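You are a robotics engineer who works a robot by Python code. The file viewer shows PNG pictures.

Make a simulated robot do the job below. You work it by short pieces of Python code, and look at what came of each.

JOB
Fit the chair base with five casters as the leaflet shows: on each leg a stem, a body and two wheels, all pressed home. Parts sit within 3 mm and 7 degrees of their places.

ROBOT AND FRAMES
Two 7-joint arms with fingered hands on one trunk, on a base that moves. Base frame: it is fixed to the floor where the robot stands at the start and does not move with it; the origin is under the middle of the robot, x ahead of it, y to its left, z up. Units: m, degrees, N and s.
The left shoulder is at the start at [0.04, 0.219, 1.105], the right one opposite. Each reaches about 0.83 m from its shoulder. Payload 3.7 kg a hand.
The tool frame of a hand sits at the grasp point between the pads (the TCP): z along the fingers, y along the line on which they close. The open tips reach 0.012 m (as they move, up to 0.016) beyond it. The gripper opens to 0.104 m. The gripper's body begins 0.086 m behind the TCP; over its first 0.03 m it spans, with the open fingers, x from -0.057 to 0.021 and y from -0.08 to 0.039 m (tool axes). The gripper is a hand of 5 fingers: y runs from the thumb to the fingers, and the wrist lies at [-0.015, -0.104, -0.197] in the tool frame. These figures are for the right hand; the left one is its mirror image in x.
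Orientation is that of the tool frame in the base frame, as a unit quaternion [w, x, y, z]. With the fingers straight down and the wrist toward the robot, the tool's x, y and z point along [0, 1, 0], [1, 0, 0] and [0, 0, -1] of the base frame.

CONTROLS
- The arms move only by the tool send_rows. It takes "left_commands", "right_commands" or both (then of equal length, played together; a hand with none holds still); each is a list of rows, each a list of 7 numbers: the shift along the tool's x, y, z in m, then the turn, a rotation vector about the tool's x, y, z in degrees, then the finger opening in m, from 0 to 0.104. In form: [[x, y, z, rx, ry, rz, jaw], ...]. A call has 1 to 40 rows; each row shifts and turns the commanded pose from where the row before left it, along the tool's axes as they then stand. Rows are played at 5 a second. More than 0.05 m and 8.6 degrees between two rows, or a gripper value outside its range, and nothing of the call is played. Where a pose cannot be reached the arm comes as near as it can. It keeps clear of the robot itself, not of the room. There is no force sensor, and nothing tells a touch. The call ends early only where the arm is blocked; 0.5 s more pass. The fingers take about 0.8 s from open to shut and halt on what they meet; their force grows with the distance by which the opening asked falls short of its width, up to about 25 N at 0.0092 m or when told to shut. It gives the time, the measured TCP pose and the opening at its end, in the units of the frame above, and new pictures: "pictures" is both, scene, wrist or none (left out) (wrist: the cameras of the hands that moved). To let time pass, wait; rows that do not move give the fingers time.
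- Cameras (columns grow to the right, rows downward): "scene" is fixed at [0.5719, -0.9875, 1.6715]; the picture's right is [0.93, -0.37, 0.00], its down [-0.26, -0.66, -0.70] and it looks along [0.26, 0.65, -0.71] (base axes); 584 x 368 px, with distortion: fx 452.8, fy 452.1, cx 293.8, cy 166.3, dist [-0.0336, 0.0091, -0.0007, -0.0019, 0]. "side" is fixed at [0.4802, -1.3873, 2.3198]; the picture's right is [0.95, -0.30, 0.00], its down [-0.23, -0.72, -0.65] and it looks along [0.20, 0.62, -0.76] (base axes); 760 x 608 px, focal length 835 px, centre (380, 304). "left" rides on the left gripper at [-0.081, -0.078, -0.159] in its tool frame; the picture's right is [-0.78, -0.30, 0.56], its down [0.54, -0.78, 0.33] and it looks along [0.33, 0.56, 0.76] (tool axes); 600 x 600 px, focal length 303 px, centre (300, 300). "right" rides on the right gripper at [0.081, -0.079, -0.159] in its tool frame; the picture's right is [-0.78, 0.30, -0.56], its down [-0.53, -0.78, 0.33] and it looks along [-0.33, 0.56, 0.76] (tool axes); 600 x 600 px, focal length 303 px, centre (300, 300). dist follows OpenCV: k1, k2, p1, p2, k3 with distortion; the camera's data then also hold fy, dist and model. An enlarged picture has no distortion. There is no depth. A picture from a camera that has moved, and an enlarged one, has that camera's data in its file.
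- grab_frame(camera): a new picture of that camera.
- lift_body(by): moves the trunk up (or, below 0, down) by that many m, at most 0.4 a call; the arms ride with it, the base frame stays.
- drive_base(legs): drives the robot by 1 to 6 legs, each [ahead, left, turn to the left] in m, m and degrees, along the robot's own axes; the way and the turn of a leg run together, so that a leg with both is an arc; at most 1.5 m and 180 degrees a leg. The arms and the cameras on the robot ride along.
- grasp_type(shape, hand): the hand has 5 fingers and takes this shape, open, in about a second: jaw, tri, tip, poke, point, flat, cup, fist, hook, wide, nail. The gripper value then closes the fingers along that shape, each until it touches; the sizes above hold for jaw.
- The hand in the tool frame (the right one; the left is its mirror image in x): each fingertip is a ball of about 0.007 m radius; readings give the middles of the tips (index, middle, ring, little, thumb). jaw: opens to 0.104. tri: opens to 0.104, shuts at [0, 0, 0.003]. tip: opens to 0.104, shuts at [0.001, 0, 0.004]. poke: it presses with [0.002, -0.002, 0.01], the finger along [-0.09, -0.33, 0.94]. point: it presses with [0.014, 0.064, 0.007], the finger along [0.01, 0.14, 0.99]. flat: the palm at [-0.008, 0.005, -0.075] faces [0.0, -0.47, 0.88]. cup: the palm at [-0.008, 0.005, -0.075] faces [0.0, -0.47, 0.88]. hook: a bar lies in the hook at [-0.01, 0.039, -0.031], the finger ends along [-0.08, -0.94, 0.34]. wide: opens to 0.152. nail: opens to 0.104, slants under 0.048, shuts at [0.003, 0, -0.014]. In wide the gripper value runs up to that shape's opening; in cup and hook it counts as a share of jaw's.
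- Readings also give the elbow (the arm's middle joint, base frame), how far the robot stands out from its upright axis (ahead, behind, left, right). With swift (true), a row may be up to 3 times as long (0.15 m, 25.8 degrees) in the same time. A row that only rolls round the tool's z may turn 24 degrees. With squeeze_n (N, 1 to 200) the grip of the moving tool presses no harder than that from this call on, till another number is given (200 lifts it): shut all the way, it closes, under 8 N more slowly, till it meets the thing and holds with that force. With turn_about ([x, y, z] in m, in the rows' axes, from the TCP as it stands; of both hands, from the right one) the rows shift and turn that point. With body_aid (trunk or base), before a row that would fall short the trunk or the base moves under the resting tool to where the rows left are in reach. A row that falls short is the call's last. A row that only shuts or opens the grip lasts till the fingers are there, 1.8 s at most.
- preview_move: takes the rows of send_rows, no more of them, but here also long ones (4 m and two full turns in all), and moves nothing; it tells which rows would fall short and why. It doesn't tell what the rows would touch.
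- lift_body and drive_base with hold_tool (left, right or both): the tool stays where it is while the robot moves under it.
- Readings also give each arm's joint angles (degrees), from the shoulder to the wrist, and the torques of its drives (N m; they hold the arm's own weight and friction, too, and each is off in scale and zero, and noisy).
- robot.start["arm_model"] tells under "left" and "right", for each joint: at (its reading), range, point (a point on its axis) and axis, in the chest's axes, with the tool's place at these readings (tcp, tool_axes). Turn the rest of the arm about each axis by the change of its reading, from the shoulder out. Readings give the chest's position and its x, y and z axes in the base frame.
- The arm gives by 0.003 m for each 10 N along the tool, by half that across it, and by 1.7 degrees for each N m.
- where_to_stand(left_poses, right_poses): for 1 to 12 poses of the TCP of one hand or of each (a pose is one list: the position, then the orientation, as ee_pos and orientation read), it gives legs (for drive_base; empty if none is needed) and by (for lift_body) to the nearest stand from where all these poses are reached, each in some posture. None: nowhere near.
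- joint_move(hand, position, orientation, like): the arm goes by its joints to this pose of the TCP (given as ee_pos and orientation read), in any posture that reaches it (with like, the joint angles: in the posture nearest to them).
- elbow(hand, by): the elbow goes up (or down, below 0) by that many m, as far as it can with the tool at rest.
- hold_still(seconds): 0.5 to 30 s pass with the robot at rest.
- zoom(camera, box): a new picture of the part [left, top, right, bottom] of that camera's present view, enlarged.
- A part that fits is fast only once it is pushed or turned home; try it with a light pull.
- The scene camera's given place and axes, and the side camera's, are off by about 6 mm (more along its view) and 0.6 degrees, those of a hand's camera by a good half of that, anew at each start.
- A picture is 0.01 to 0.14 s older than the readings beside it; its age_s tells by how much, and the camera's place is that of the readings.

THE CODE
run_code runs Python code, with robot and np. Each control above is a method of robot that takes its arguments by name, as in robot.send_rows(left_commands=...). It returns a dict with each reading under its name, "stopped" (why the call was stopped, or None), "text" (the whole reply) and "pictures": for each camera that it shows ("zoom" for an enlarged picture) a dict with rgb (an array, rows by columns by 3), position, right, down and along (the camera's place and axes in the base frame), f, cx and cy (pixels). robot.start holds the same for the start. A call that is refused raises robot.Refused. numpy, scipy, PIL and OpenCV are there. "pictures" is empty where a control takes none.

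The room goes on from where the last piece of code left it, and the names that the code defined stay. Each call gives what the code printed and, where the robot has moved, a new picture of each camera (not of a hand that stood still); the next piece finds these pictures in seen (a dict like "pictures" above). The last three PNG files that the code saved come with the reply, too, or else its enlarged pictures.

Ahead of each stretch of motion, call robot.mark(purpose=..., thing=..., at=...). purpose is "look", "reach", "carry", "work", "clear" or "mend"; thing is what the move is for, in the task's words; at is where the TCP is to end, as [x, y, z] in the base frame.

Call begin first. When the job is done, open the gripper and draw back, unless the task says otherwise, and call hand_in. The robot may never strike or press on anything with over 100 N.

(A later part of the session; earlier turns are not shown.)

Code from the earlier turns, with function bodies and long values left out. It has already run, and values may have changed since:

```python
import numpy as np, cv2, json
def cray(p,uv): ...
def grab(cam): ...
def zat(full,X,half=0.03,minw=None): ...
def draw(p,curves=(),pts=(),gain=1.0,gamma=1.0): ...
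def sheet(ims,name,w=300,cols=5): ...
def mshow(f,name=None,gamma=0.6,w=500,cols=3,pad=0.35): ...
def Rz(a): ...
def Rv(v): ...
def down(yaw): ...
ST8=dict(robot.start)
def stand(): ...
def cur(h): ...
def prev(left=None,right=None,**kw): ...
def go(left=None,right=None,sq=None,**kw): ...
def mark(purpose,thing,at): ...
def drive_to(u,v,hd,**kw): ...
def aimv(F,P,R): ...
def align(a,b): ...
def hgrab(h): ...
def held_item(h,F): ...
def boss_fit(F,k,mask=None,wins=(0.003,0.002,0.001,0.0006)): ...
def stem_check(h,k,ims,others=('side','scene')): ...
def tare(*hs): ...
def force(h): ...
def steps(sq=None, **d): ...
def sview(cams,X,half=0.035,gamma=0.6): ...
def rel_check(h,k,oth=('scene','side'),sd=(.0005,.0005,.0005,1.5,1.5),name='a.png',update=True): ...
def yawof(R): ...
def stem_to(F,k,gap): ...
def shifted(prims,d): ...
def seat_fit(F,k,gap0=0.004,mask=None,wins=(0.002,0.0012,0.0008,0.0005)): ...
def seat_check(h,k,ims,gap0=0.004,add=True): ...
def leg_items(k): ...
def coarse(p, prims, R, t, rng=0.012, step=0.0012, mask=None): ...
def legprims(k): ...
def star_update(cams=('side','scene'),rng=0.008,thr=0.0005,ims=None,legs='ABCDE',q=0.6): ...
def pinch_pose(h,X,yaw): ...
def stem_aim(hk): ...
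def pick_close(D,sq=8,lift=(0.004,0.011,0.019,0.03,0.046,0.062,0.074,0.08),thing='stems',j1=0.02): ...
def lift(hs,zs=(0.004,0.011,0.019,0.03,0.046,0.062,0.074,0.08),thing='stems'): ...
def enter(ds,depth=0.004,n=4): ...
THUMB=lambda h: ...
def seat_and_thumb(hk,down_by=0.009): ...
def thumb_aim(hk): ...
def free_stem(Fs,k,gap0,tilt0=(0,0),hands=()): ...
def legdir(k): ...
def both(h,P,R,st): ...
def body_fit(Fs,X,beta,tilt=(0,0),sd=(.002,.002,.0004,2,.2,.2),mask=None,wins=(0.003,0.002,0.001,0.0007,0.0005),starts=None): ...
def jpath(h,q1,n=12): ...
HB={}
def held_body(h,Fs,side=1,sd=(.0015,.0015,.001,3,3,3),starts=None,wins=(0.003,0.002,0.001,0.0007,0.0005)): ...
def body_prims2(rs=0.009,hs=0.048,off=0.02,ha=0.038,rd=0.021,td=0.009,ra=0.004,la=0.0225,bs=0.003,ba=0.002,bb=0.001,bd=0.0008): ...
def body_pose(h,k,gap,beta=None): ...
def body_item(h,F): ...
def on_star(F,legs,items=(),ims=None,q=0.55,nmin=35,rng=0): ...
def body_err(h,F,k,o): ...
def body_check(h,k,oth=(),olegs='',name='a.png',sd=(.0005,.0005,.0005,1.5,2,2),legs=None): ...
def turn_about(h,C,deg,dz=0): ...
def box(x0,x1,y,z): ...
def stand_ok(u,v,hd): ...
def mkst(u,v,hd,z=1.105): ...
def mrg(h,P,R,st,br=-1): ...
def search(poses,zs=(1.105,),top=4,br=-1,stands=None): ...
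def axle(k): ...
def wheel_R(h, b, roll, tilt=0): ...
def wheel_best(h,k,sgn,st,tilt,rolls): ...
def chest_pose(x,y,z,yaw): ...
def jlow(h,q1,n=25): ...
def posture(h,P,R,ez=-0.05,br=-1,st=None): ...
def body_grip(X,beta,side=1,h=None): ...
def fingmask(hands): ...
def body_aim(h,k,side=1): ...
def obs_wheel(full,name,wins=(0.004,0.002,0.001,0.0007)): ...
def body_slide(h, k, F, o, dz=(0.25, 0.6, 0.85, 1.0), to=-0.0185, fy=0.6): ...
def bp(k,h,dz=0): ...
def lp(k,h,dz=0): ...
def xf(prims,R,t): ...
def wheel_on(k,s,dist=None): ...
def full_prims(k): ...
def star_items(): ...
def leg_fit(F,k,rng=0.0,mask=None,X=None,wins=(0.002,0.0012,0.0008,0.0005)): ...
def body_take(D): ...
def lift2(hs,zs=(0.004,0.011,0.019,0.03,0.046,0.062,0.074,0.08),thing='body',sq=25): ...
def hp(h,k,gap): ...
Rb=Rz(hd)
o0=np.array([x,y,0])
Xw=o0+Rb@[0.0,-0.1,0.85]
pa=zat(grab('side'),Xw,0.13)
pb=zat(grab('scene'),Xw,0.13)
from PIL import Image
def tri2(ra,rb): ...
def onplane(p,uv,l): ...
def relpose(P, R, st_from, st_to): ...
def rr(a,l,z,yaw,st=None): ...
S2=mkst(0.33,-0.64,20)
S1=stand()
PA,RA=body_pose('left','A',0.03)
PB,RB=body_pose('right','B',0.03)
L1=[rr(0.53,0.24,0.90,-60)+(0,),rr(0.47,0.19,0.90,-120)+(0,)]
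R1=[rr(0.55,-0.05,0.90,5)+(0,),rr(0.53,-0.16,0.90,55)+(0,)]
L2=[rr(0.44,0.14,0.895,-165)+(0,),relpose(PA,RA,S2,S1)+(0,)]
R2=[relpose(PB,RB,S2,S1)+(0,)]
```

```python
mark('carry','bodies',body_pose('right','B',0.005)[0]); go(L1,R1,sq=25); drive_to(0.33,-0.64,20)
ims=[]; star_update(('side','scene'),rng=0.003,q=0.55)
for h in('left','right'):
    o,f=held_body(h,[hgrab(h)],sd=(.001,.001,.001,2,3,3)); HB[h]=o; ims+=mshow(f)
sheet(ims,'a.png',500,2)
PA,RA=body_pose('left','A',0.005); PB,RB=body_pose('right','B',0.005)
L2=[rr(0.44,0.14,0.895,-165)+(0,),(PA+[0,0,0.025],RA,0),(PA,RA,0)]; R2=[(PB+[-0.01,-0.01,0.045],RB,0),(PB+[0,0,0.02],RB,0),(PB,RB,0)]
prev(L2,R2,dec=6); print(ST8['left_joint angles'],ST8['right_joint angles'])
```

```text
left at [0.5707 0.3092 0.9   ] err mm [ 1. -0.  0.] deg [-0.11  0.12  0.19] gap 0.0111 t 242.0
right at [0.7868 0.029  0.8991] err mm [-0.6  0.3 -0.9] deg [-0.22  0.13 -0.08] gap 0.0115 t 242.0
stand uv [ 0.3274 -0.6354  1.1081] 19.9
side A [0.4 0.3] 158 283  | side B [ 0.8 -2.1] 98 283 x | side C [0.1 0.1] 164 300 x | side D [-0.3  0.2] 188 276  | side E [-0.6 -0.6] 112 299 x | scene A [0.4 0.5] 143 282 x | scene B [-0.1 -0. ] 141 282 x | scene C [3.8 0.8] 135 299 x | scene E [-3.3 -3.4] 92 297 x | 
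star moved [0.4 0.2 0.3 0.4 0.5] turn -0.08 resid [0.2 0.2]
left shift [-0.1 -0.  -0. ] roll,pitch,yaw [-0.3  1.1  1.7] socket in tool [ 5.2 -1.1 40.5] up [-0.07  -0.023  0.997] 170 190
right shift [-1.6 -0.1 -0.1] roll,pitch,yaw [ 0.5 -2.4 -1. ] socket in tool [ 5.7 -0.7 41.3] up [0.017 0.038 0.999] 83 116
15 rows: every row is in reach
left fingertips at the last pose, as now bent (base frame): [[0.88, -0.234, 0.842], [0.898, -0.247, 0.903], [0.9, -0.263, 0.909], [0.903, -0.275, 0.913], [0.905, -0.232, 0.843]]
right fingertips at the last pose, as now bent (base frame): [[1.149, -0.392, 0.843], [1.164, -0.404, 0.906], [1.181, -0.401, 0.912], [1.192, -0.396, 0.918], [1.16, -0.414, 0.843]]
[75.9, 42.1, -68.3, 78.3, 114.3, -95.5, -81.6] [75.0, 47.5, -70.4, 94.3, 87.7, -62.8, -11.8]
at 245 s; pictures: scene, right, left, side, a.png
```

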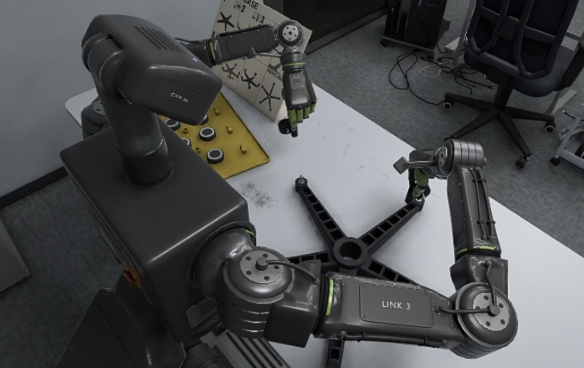

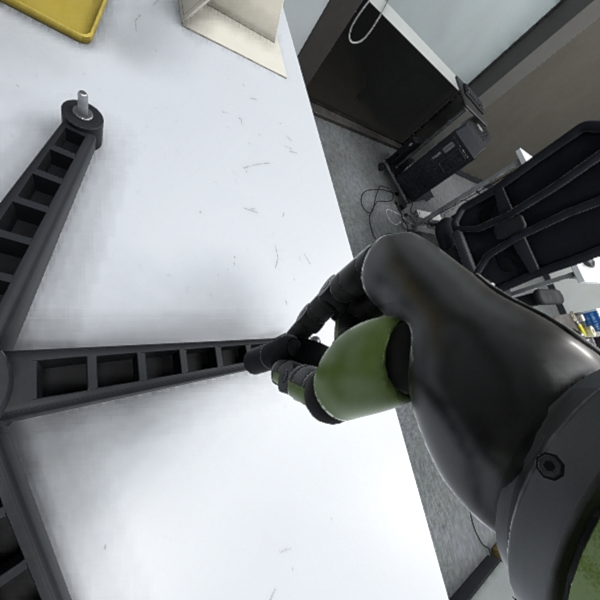

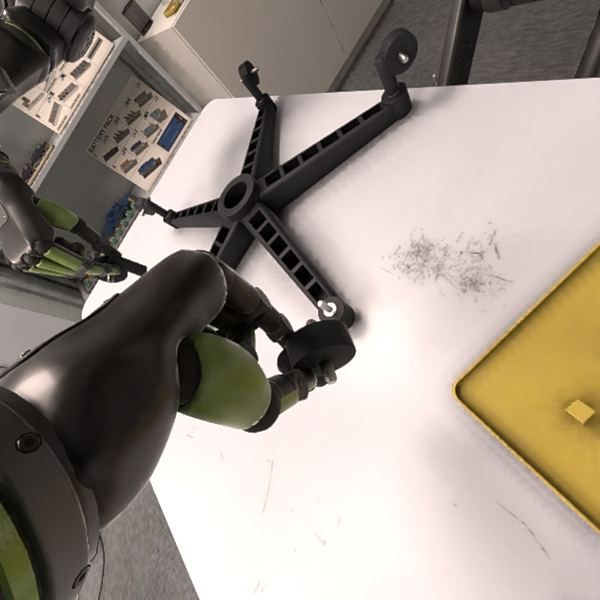

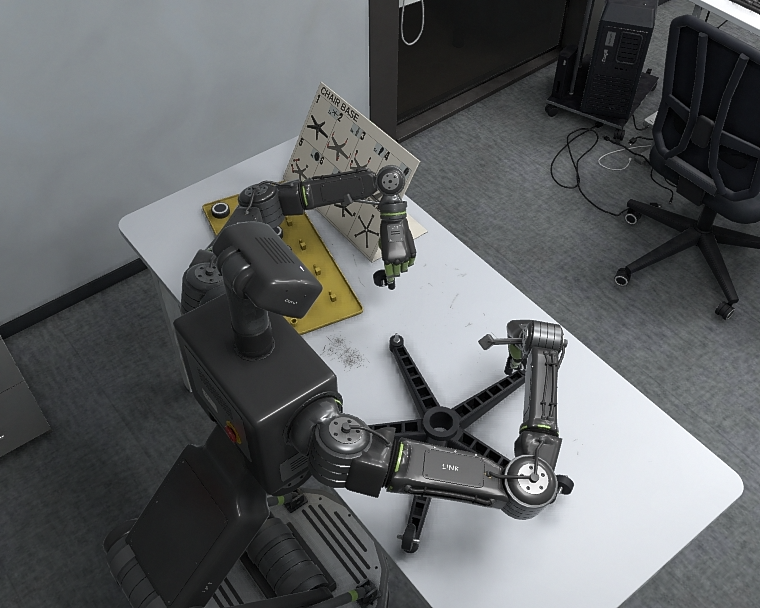

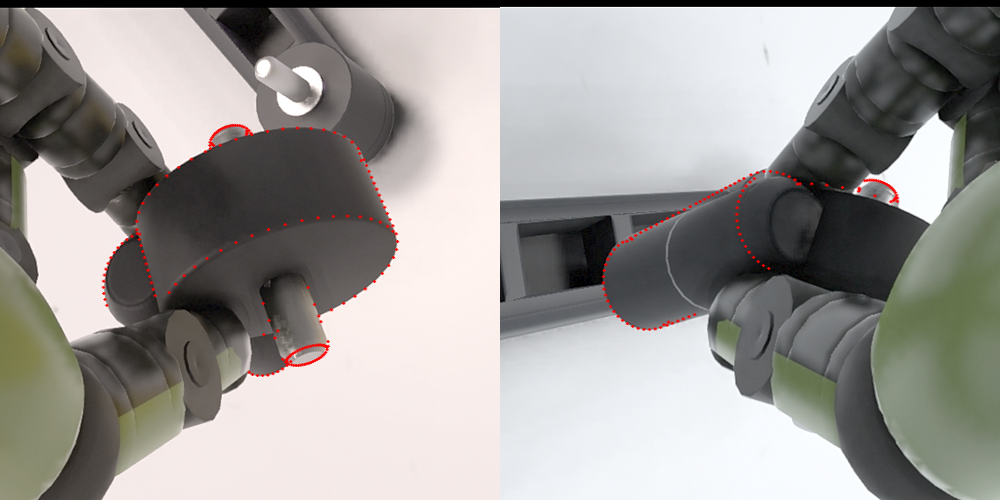

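```python
c,Rh=HB['right']; HB['right']=(c,Rh@Rv([0,2.5,1]))
o,f=held_body('right',[hgrab('right'),hgrab('left')],sd=(.001,.001,.001,1.5,2,2),wins=(0.002,0.001,0.0007,0.0005)); HB['right']=o; ims=mshow(f)
PB,RB=body_pose('right','B',0.005); R2=[(PB+[-0.01,-0.01,0.045],RB,0),(PB+[0,0,0.02],RB,0),(PB,RB,0)]
r=prev(L2,R2,dec=6)
if 'every row' in r['text']:
    mark('carry','bodies',PB); go(L2,R2,dec=6)
    Fr,orr,dr=body_check('right','B',['left'],name='b.png',sd=(.0007,.0007,.0007,2,3,4))
    Fl,ol,dl=body_check('left','A',['right','side','scene'],olegs='A',name='c.png',sd=(.0007,.0007,.0007,2,3,4))
sheet(ims,'a.png',400,2)
```

```text
right shift [-0.7  0.   0.1] roll,pitch,yaw [ 0.3 -0.4  0.9] socket in tool [ 6.2 -0.7 41.2] up [0.051 0.023 0.998] 212 267
15 rows: every row is in reach
left fingertips at the last pose, as now bent (base frame): [[0.88, -0.234, 0.842], [0.898, -0.247, 0.903], [0.9, -0.263, 0.909], [0.903, -0.275, 0.913], [0.905, -0.232, 0.843]]
right fingertips at the last pose, as now bent (base frame): [[1.149, -0.392, 0.844], [1.161, -0.406, 0.906], [1.178, -0.403, 0.913], [1.189, -0.399, 0.92], [1.159, -0.415, 0.844]]
left at [ 0.8912 -0.235   0.8441] err mm [-0.1 -1.7 -1.5] deg [-0.   -0.05  0.09] gap 0.0107 t 249.2
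right at [ 1.1541 -0.404   0.8482] err mm [ 0.6 -0.5  1.7] deg [0.09 0.12 0.2 ] gap 0.011 t 249.2
right B [-0.4 -0.3] 128 157  | 
right shift [ 0.4 -0.   0.2] roll,pitch,yaw [-0.   0.6  0.1] socket in tool [ 6.2 -0.9 40.9] up [0.012 0.003 1.   ] 90 115
right B socket - pin top [ 0.7 -1.6  6.2] up [0.012 0.003 1.   ] yaw off 0.2
left A [-0.3 -0.4] 82 129  | 
right A [ 0.2 -0. ] 136 186  | 
left shift [0.6 0.  0.6] roll,pitch,yaw [ 0.6  0.7 -1.1] socket in tool [ 5.7 -1.1 39.9] up [0.009 0.013 1.   ] 411 653
left A socket - pin top [ 0.2 -2.   5.4] up [0.009 0.013 1.   ] yaw off -1.0
at 249 s; pictures: scene, right, left, side, b.png, c.png, a.png
```

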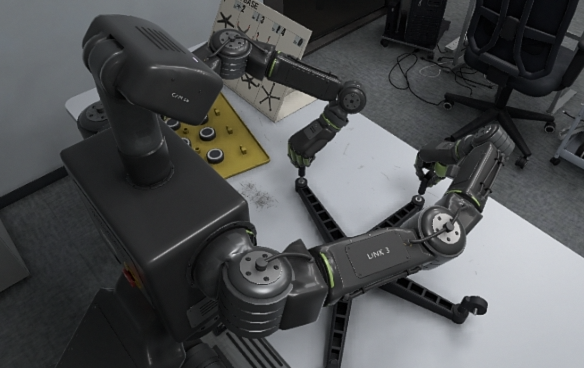

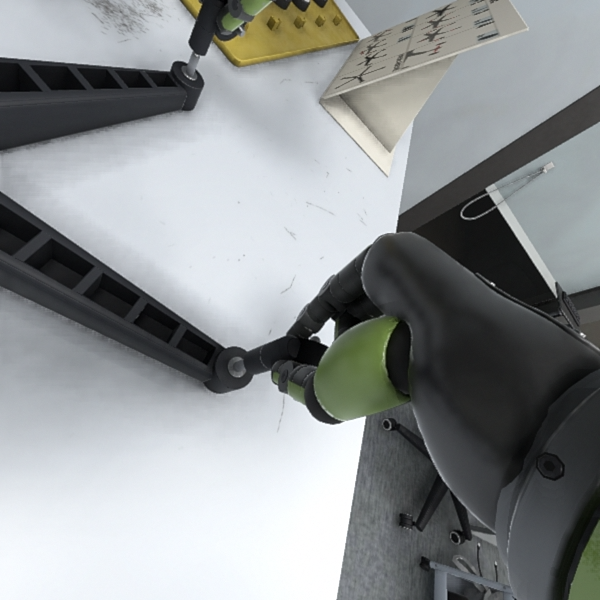

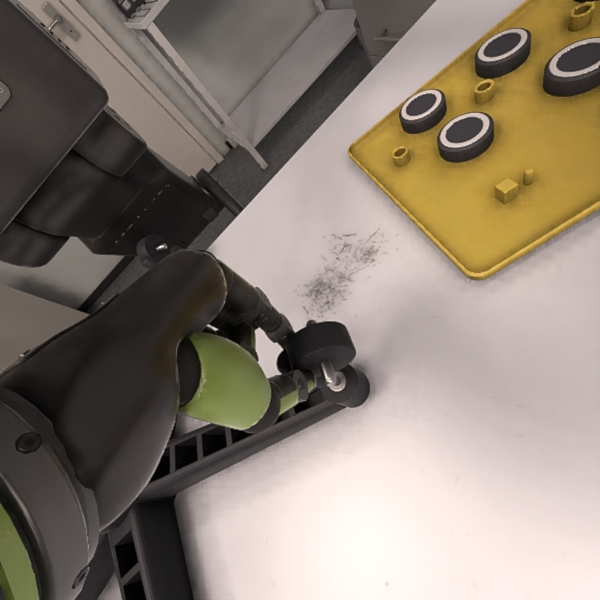

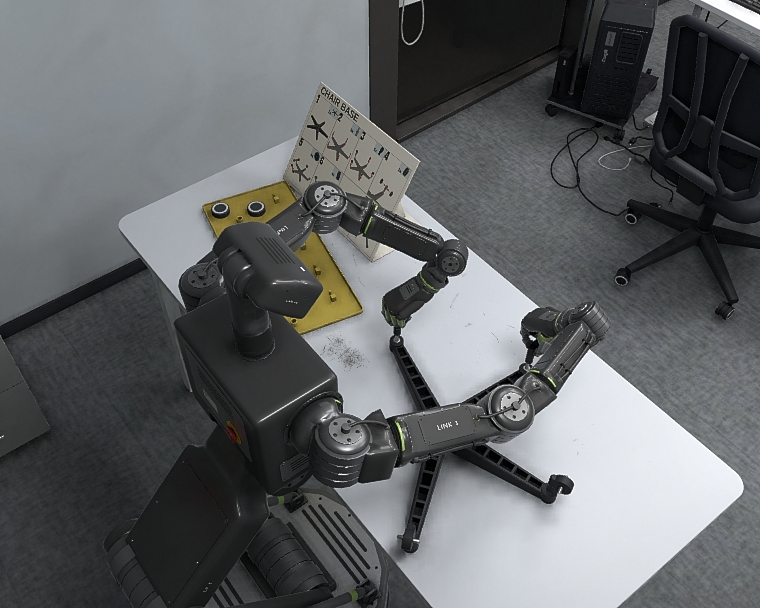

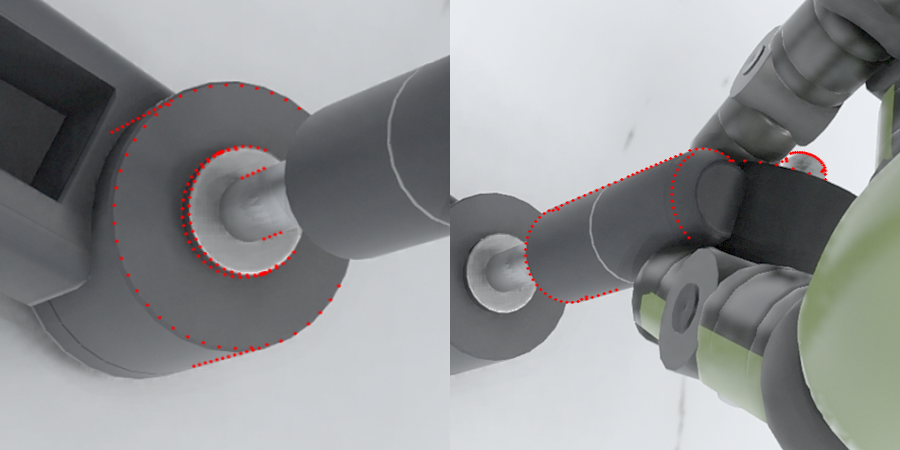

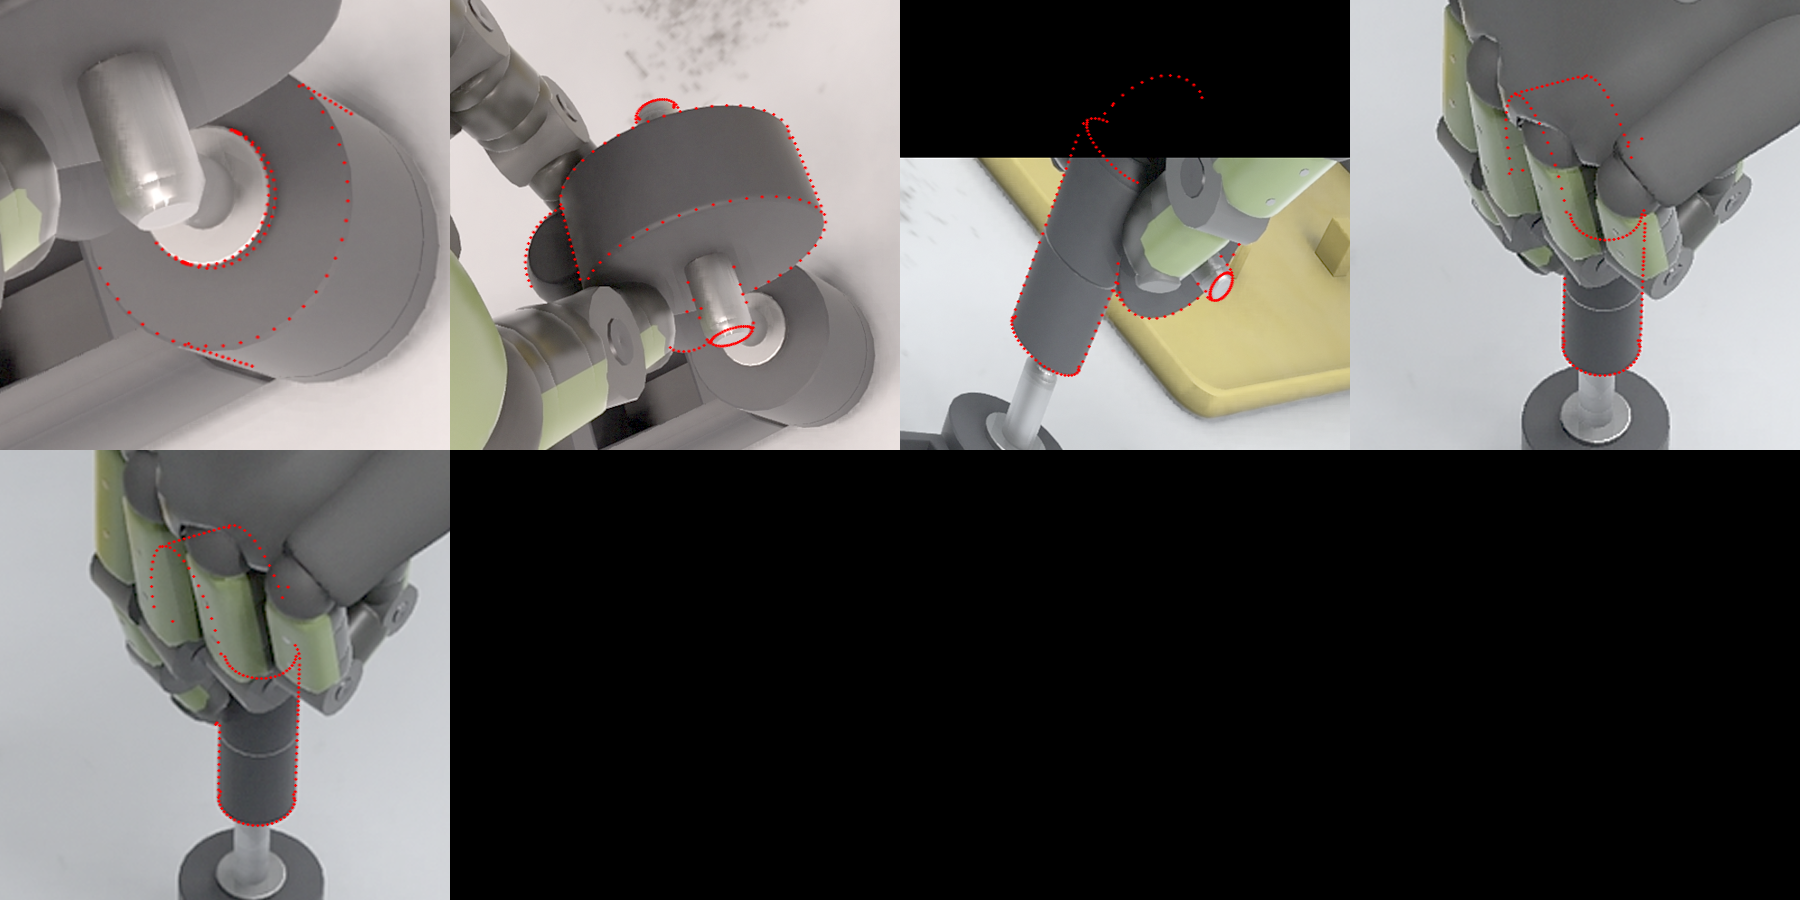

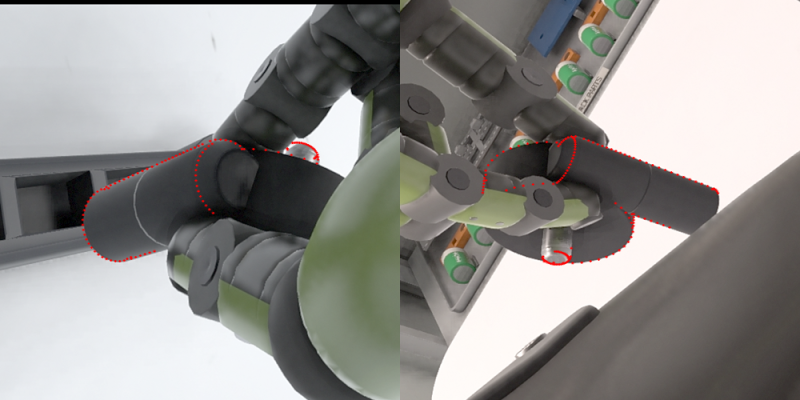

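```python
HB['right']=orr; HB['left']=ol
Pr,Rr_=aimv(Fr,*body_pose('right','B',0.002)); Pl,Rl_=aimv(Fl,*body_pose('left','A',0.002))
go([(Pl,Rl_,0)],[(Pr,Rr_,0)])
Fr,orr,dr=body_check('right','B',['side','scene'],name='b.png',sd=(.0005,.0005,.0005,1.5,2,3))
Fl,ol,dl=body_check('left','A',['right','side','scene'],olegs='A',name='c.png',sd=(.0005,.0005,.0005,1.5,2,3))
```

```text
left at [ 0.8909 -0.2331  0.8428] err mm [ 0.2 -1.3  0.5] deg [ 0.32  0.22 -0.03] gap 0.0107 t 249.7
right at [ 1.1527 -0.4033  0.8427] err mm [ 0.4 -1.4  0.4] deg [0.04 0.27 0.37] gap 0.011 t 249.7
right B [-0.3 -0.1] 123 155  | 
right shift [-0.1  0.3 -0.5] roll,pitch,yaw [ 0.1 -0.2 -0.4] socket in tool [ 6.1 -0.5 41.4] up [ 0.001 -0.005  1.   ] 265 379
right B socket - pin top [-0.5  0.9  2.1] up [ 0.001 -0.005  1.   ] yaw off -0.2
left A [0.1 1.4] 58 108 x | 
right A [-1.2  0.6] 130 184  | 
left shift [-0.5 -0.3 -0.2] roll,pitch,yaw [-0.4  1.7  0. ] socket in tool [ 7.2 -0.9 39.8] up [-0.005  0.026  1.   ] 383 646
left A socket - pin top [ 0.2 -0.5  2.7] up [-0.005  0.026  1.   ] yaw off -0.0
at 250 s; pictures: scene, right, side, b.png, c.png
```

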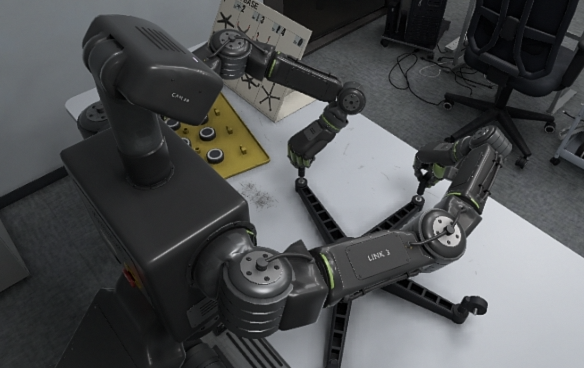

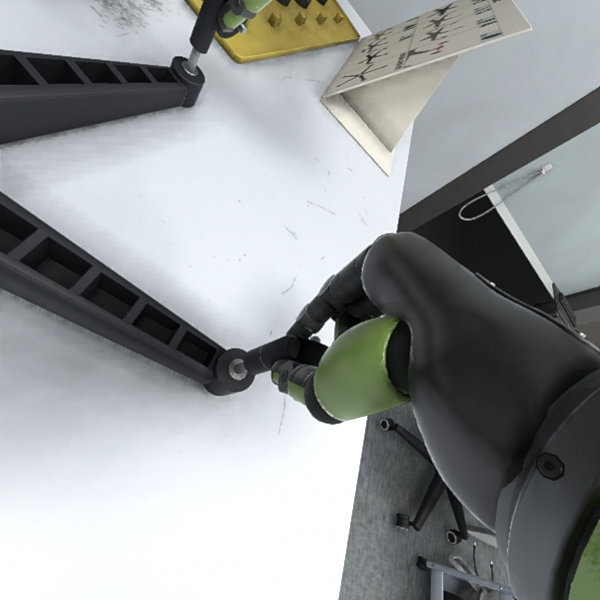

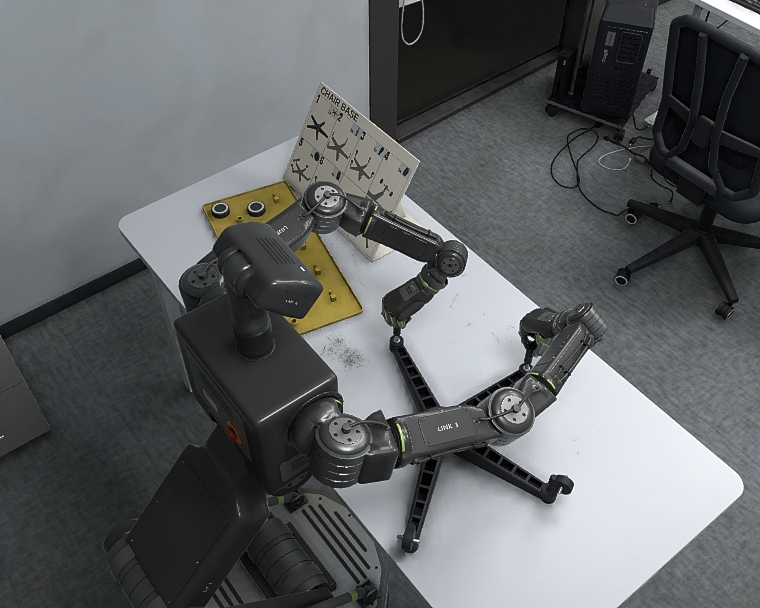

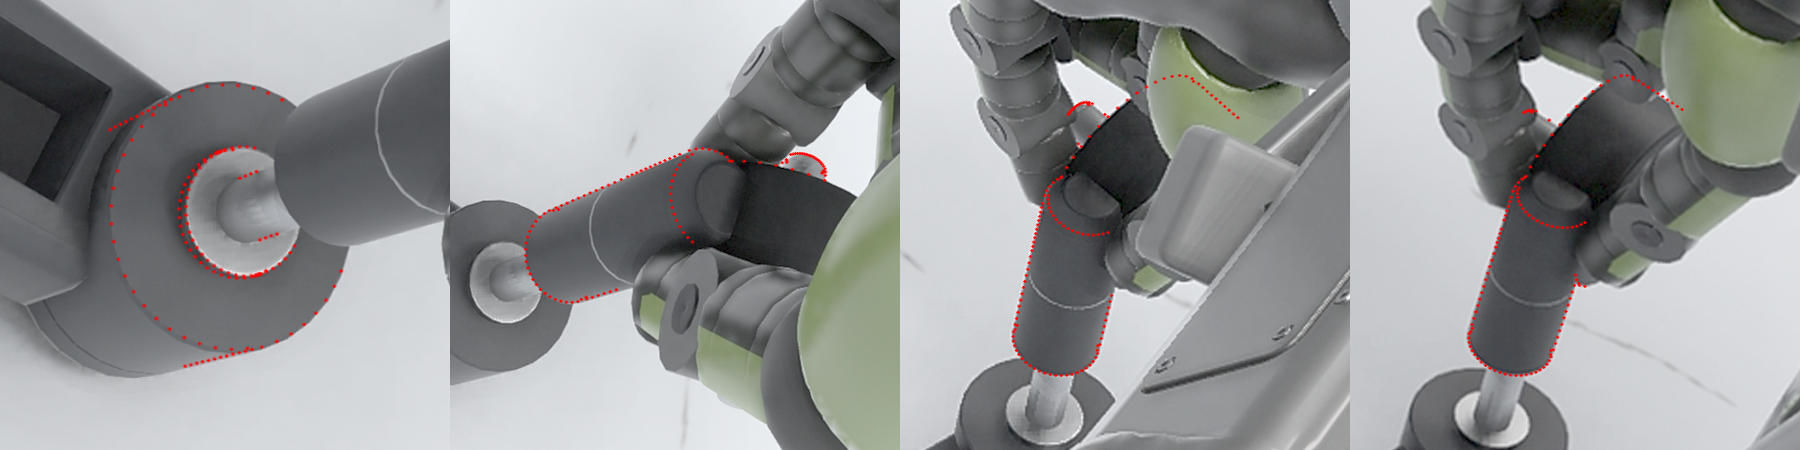

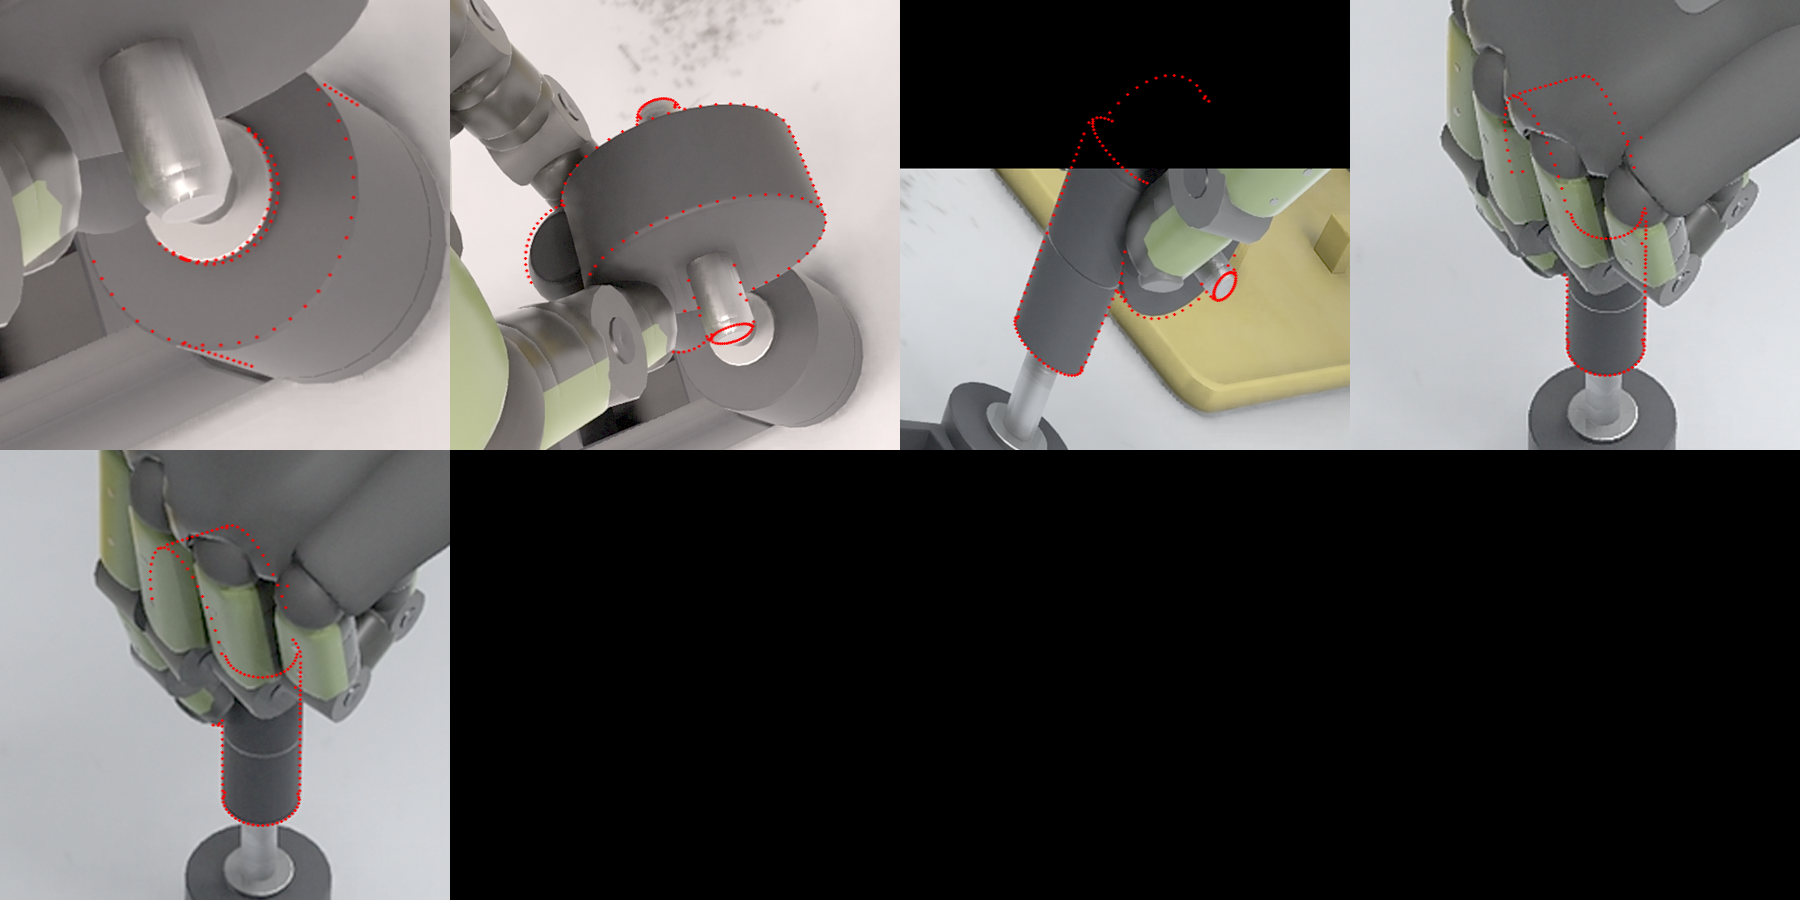

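```python
HB['right']=orr
dr2=dr*[0.7,0.7,1]
mark('work','bodies',cur('right')[0]-[0,0,0.024]); enter({'left':dl,'right':dr2},depth=0.005)
Fr,orr,dr=body_check('right','B',['side','scene'],name='b.png',sd=(.0005,.0005,.0005,1.5,2,3))
Fl,ol,dl=body_check('left','A',['right','side','scene'],olegs='A',name='c.png',sd=(.0005,.0005,.0005,1.5,2,3))
```

```text
left at [ 0.8913 -0.2325  0.8358] err mm [ 0.8 -1.1  1.2] deg [ 0.08  0.13 -0.03] gap 0.0107 t 250.8
right at [ 1.1536 -0.4044  0.8365] err mm [ 0.9 -1.9  1.3] deg [-0.04  0.14 -0.09] gap 0.011 t 250.8
{'left': array([ 0.4, -1. , -0.3]), 'right': array([ 0.1, -0.4,  0.4])}
right B [-0.1 -0.7] 108 141  | 
right shift [ 0.   0.2 -0.1] roll,pitch,yaw [-0.2  0.8 -0.8] socket in tool [ 6.6 -0.4 41.5] up [0.009 0.004 1.   ] 279 404
right B socket - pin top [-0.1  0.2 -5.6] up [0.009 0.004 1.   ] yaw off -1.4
left A [-0.1  0.8] 48 78  | 
right A [-0.  -0.1] 121 176  | 
left shift [-0.3 -0.4 -0.4] roll,pitch,yaw [ 0.   0.5 -0.1] socket in tool [ 6.4 -0.8 40.2] up [0.005 0.007 1.   ] 388 654
left A socket - pin top [-0.   0.2 -4.2] up [0.005 0.007 1.   ] yaw off -0.1
at 251 s; pictures: scene, right, left, side, b.png, c.png
```

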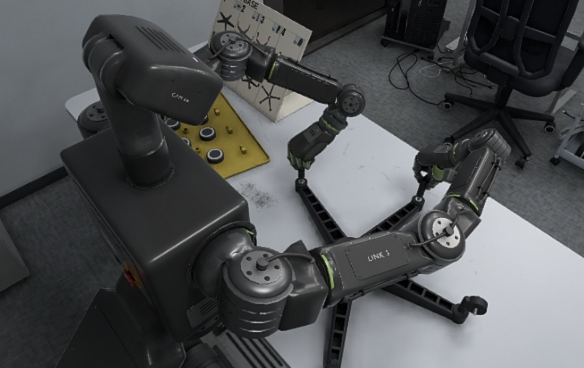

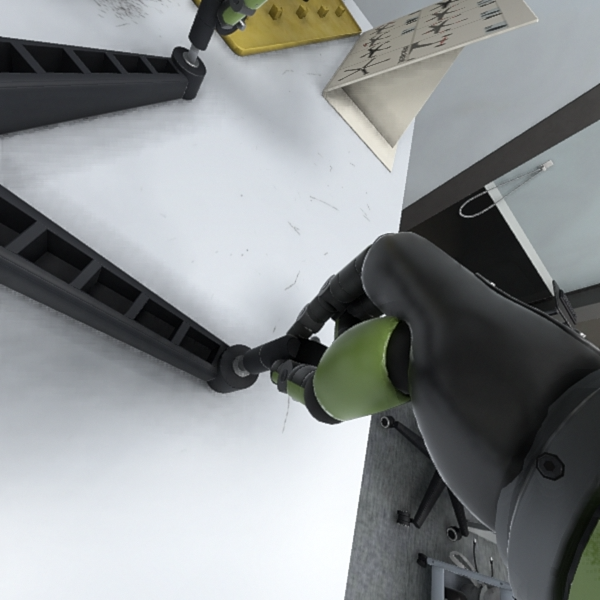

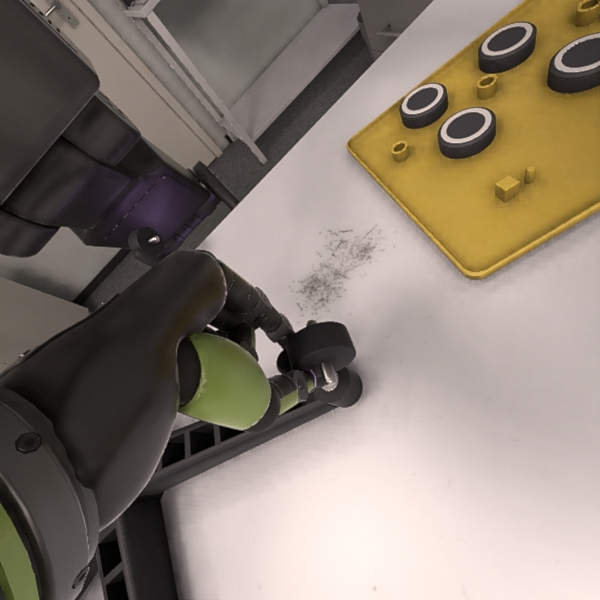

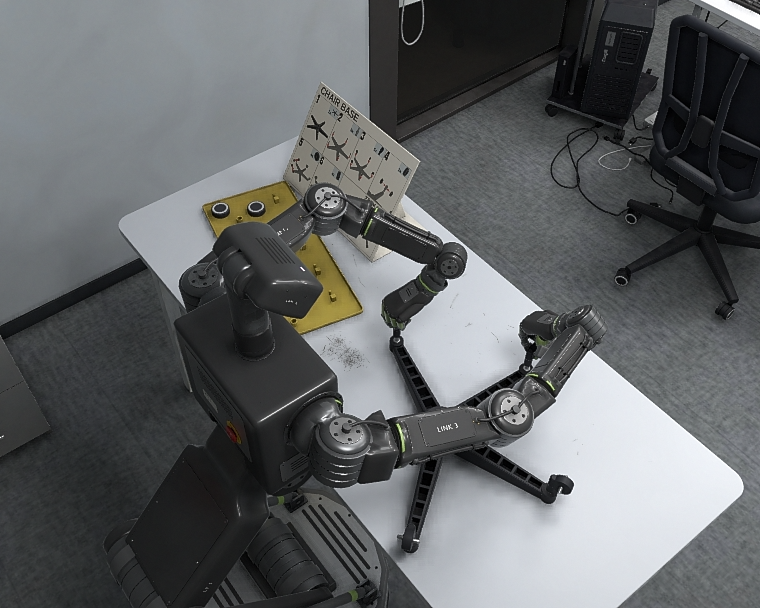

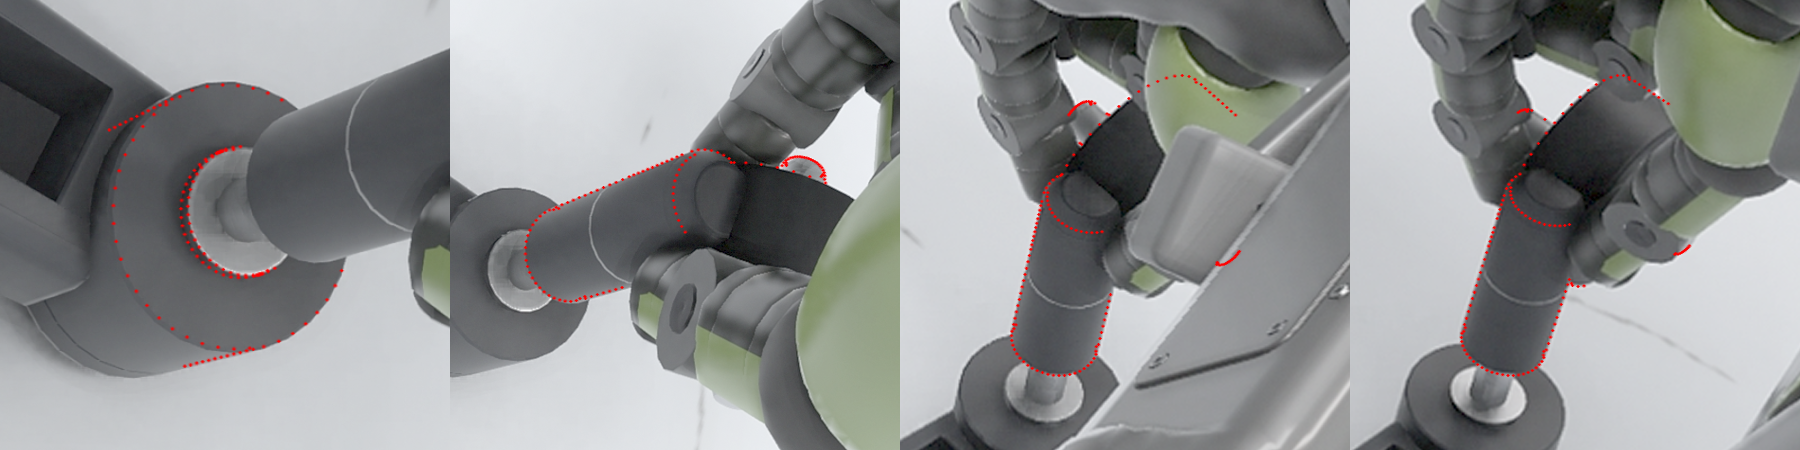

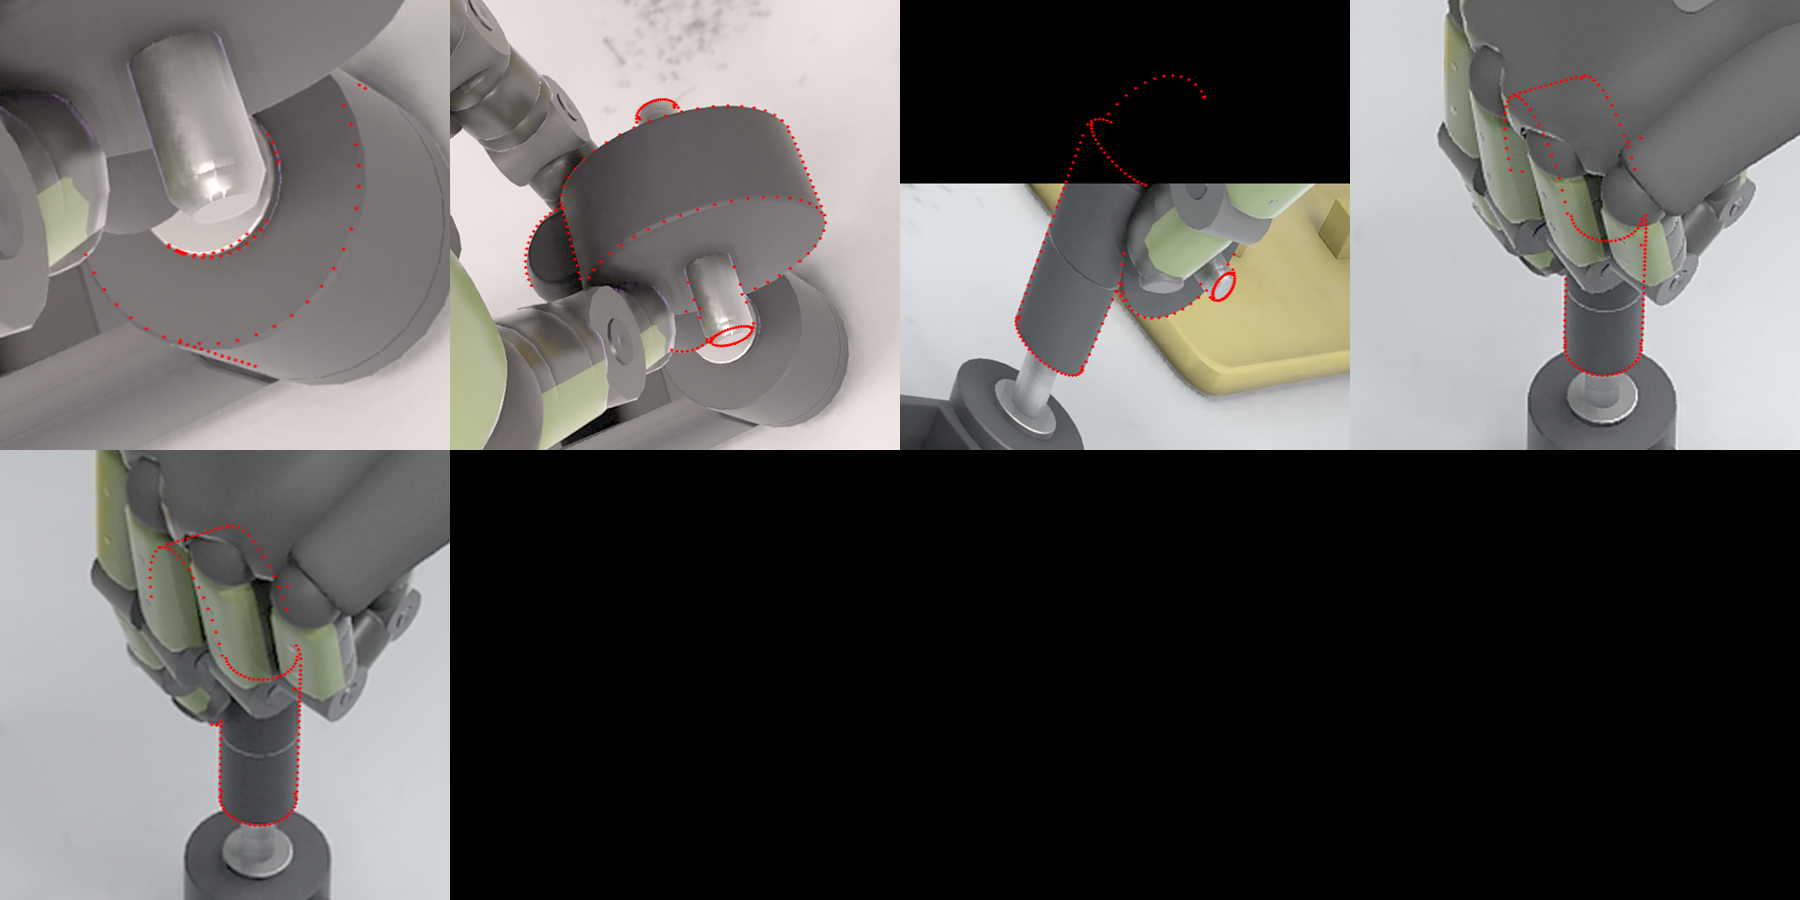

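```python
HB['right']=orr; HB['left']=ol
zl=0.0185+dl[2]; zr=0.0185+dr[2]
fr=[0.25,0.6,0.85,1.0]; pr=[0.003,0.006,0.009,0.0115,0.0115]
steps(sq=25,left=[[0,0,-zl*t] for t in fr]+[[0,0,-zl-z] for z in pr],right=[[0,0,-zr*t] for t in fr]+[[0,0,-zr-z] for z in pr])
Fr,orr,dr=body_check('right','B',['side','scene'],name='b.png',sd=(.0005,.0005,.001,1.5,2,3))
Fl,ol,dl=body_check('left','A',['right','side','scene'],olegs='A',name='c.png',sd=(.0005,.0005,.001,1.5,2,3))
```

```text
left at [ 0.8927 -0.2326  0.816 ] err mm [ 2.2 -1.2  7.2] deg [0.33 0.05 0.12] gap 0.0112 t 252.8
right at [ 1.1537 -0.4025  0.8191] err mm [1.  0.  8.3] deg [ 0.36 -0.14 -0.08] gap 0.0111 t 252.8
{'left': array([ -0.8,  -1.1, -17.9]), 'right': array([ -1.8,   1.8, -13.8])}
right B [-0.2 -0.4] 42 60  | 
right shift [-0.1 -0.8  1.5] roll,pitch,yaw [-1.  -0.1 -0.8] socket in tool [ 6.9 -1.6 39.9] up [-0.001  0.014  1.   ] 253 405
right B socket - pin top [ -0.3  -0.1 -21.4] up [-0.001  0.014  1.   ] yaw off -2.3
left A [0.9 1. ] 27 29 x | 
right A [-0.4  2. ] 45 61  | 
left shift [-0.4 -0.2  0.9] roll,pitch,yaw [ 0.3 -0.3 -0.8] socket in tool [ 6.3 -0.1 39.4] up [ 0.009 -0.001  1.   ] 320 660
left A socket - pin top [ -0.3   0.9 -22.9] up [ 0.009 -0.001  1.   ] yaw off -0.9
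at 253 s; pictures: scene, right, left, side, b.png, c.png
```

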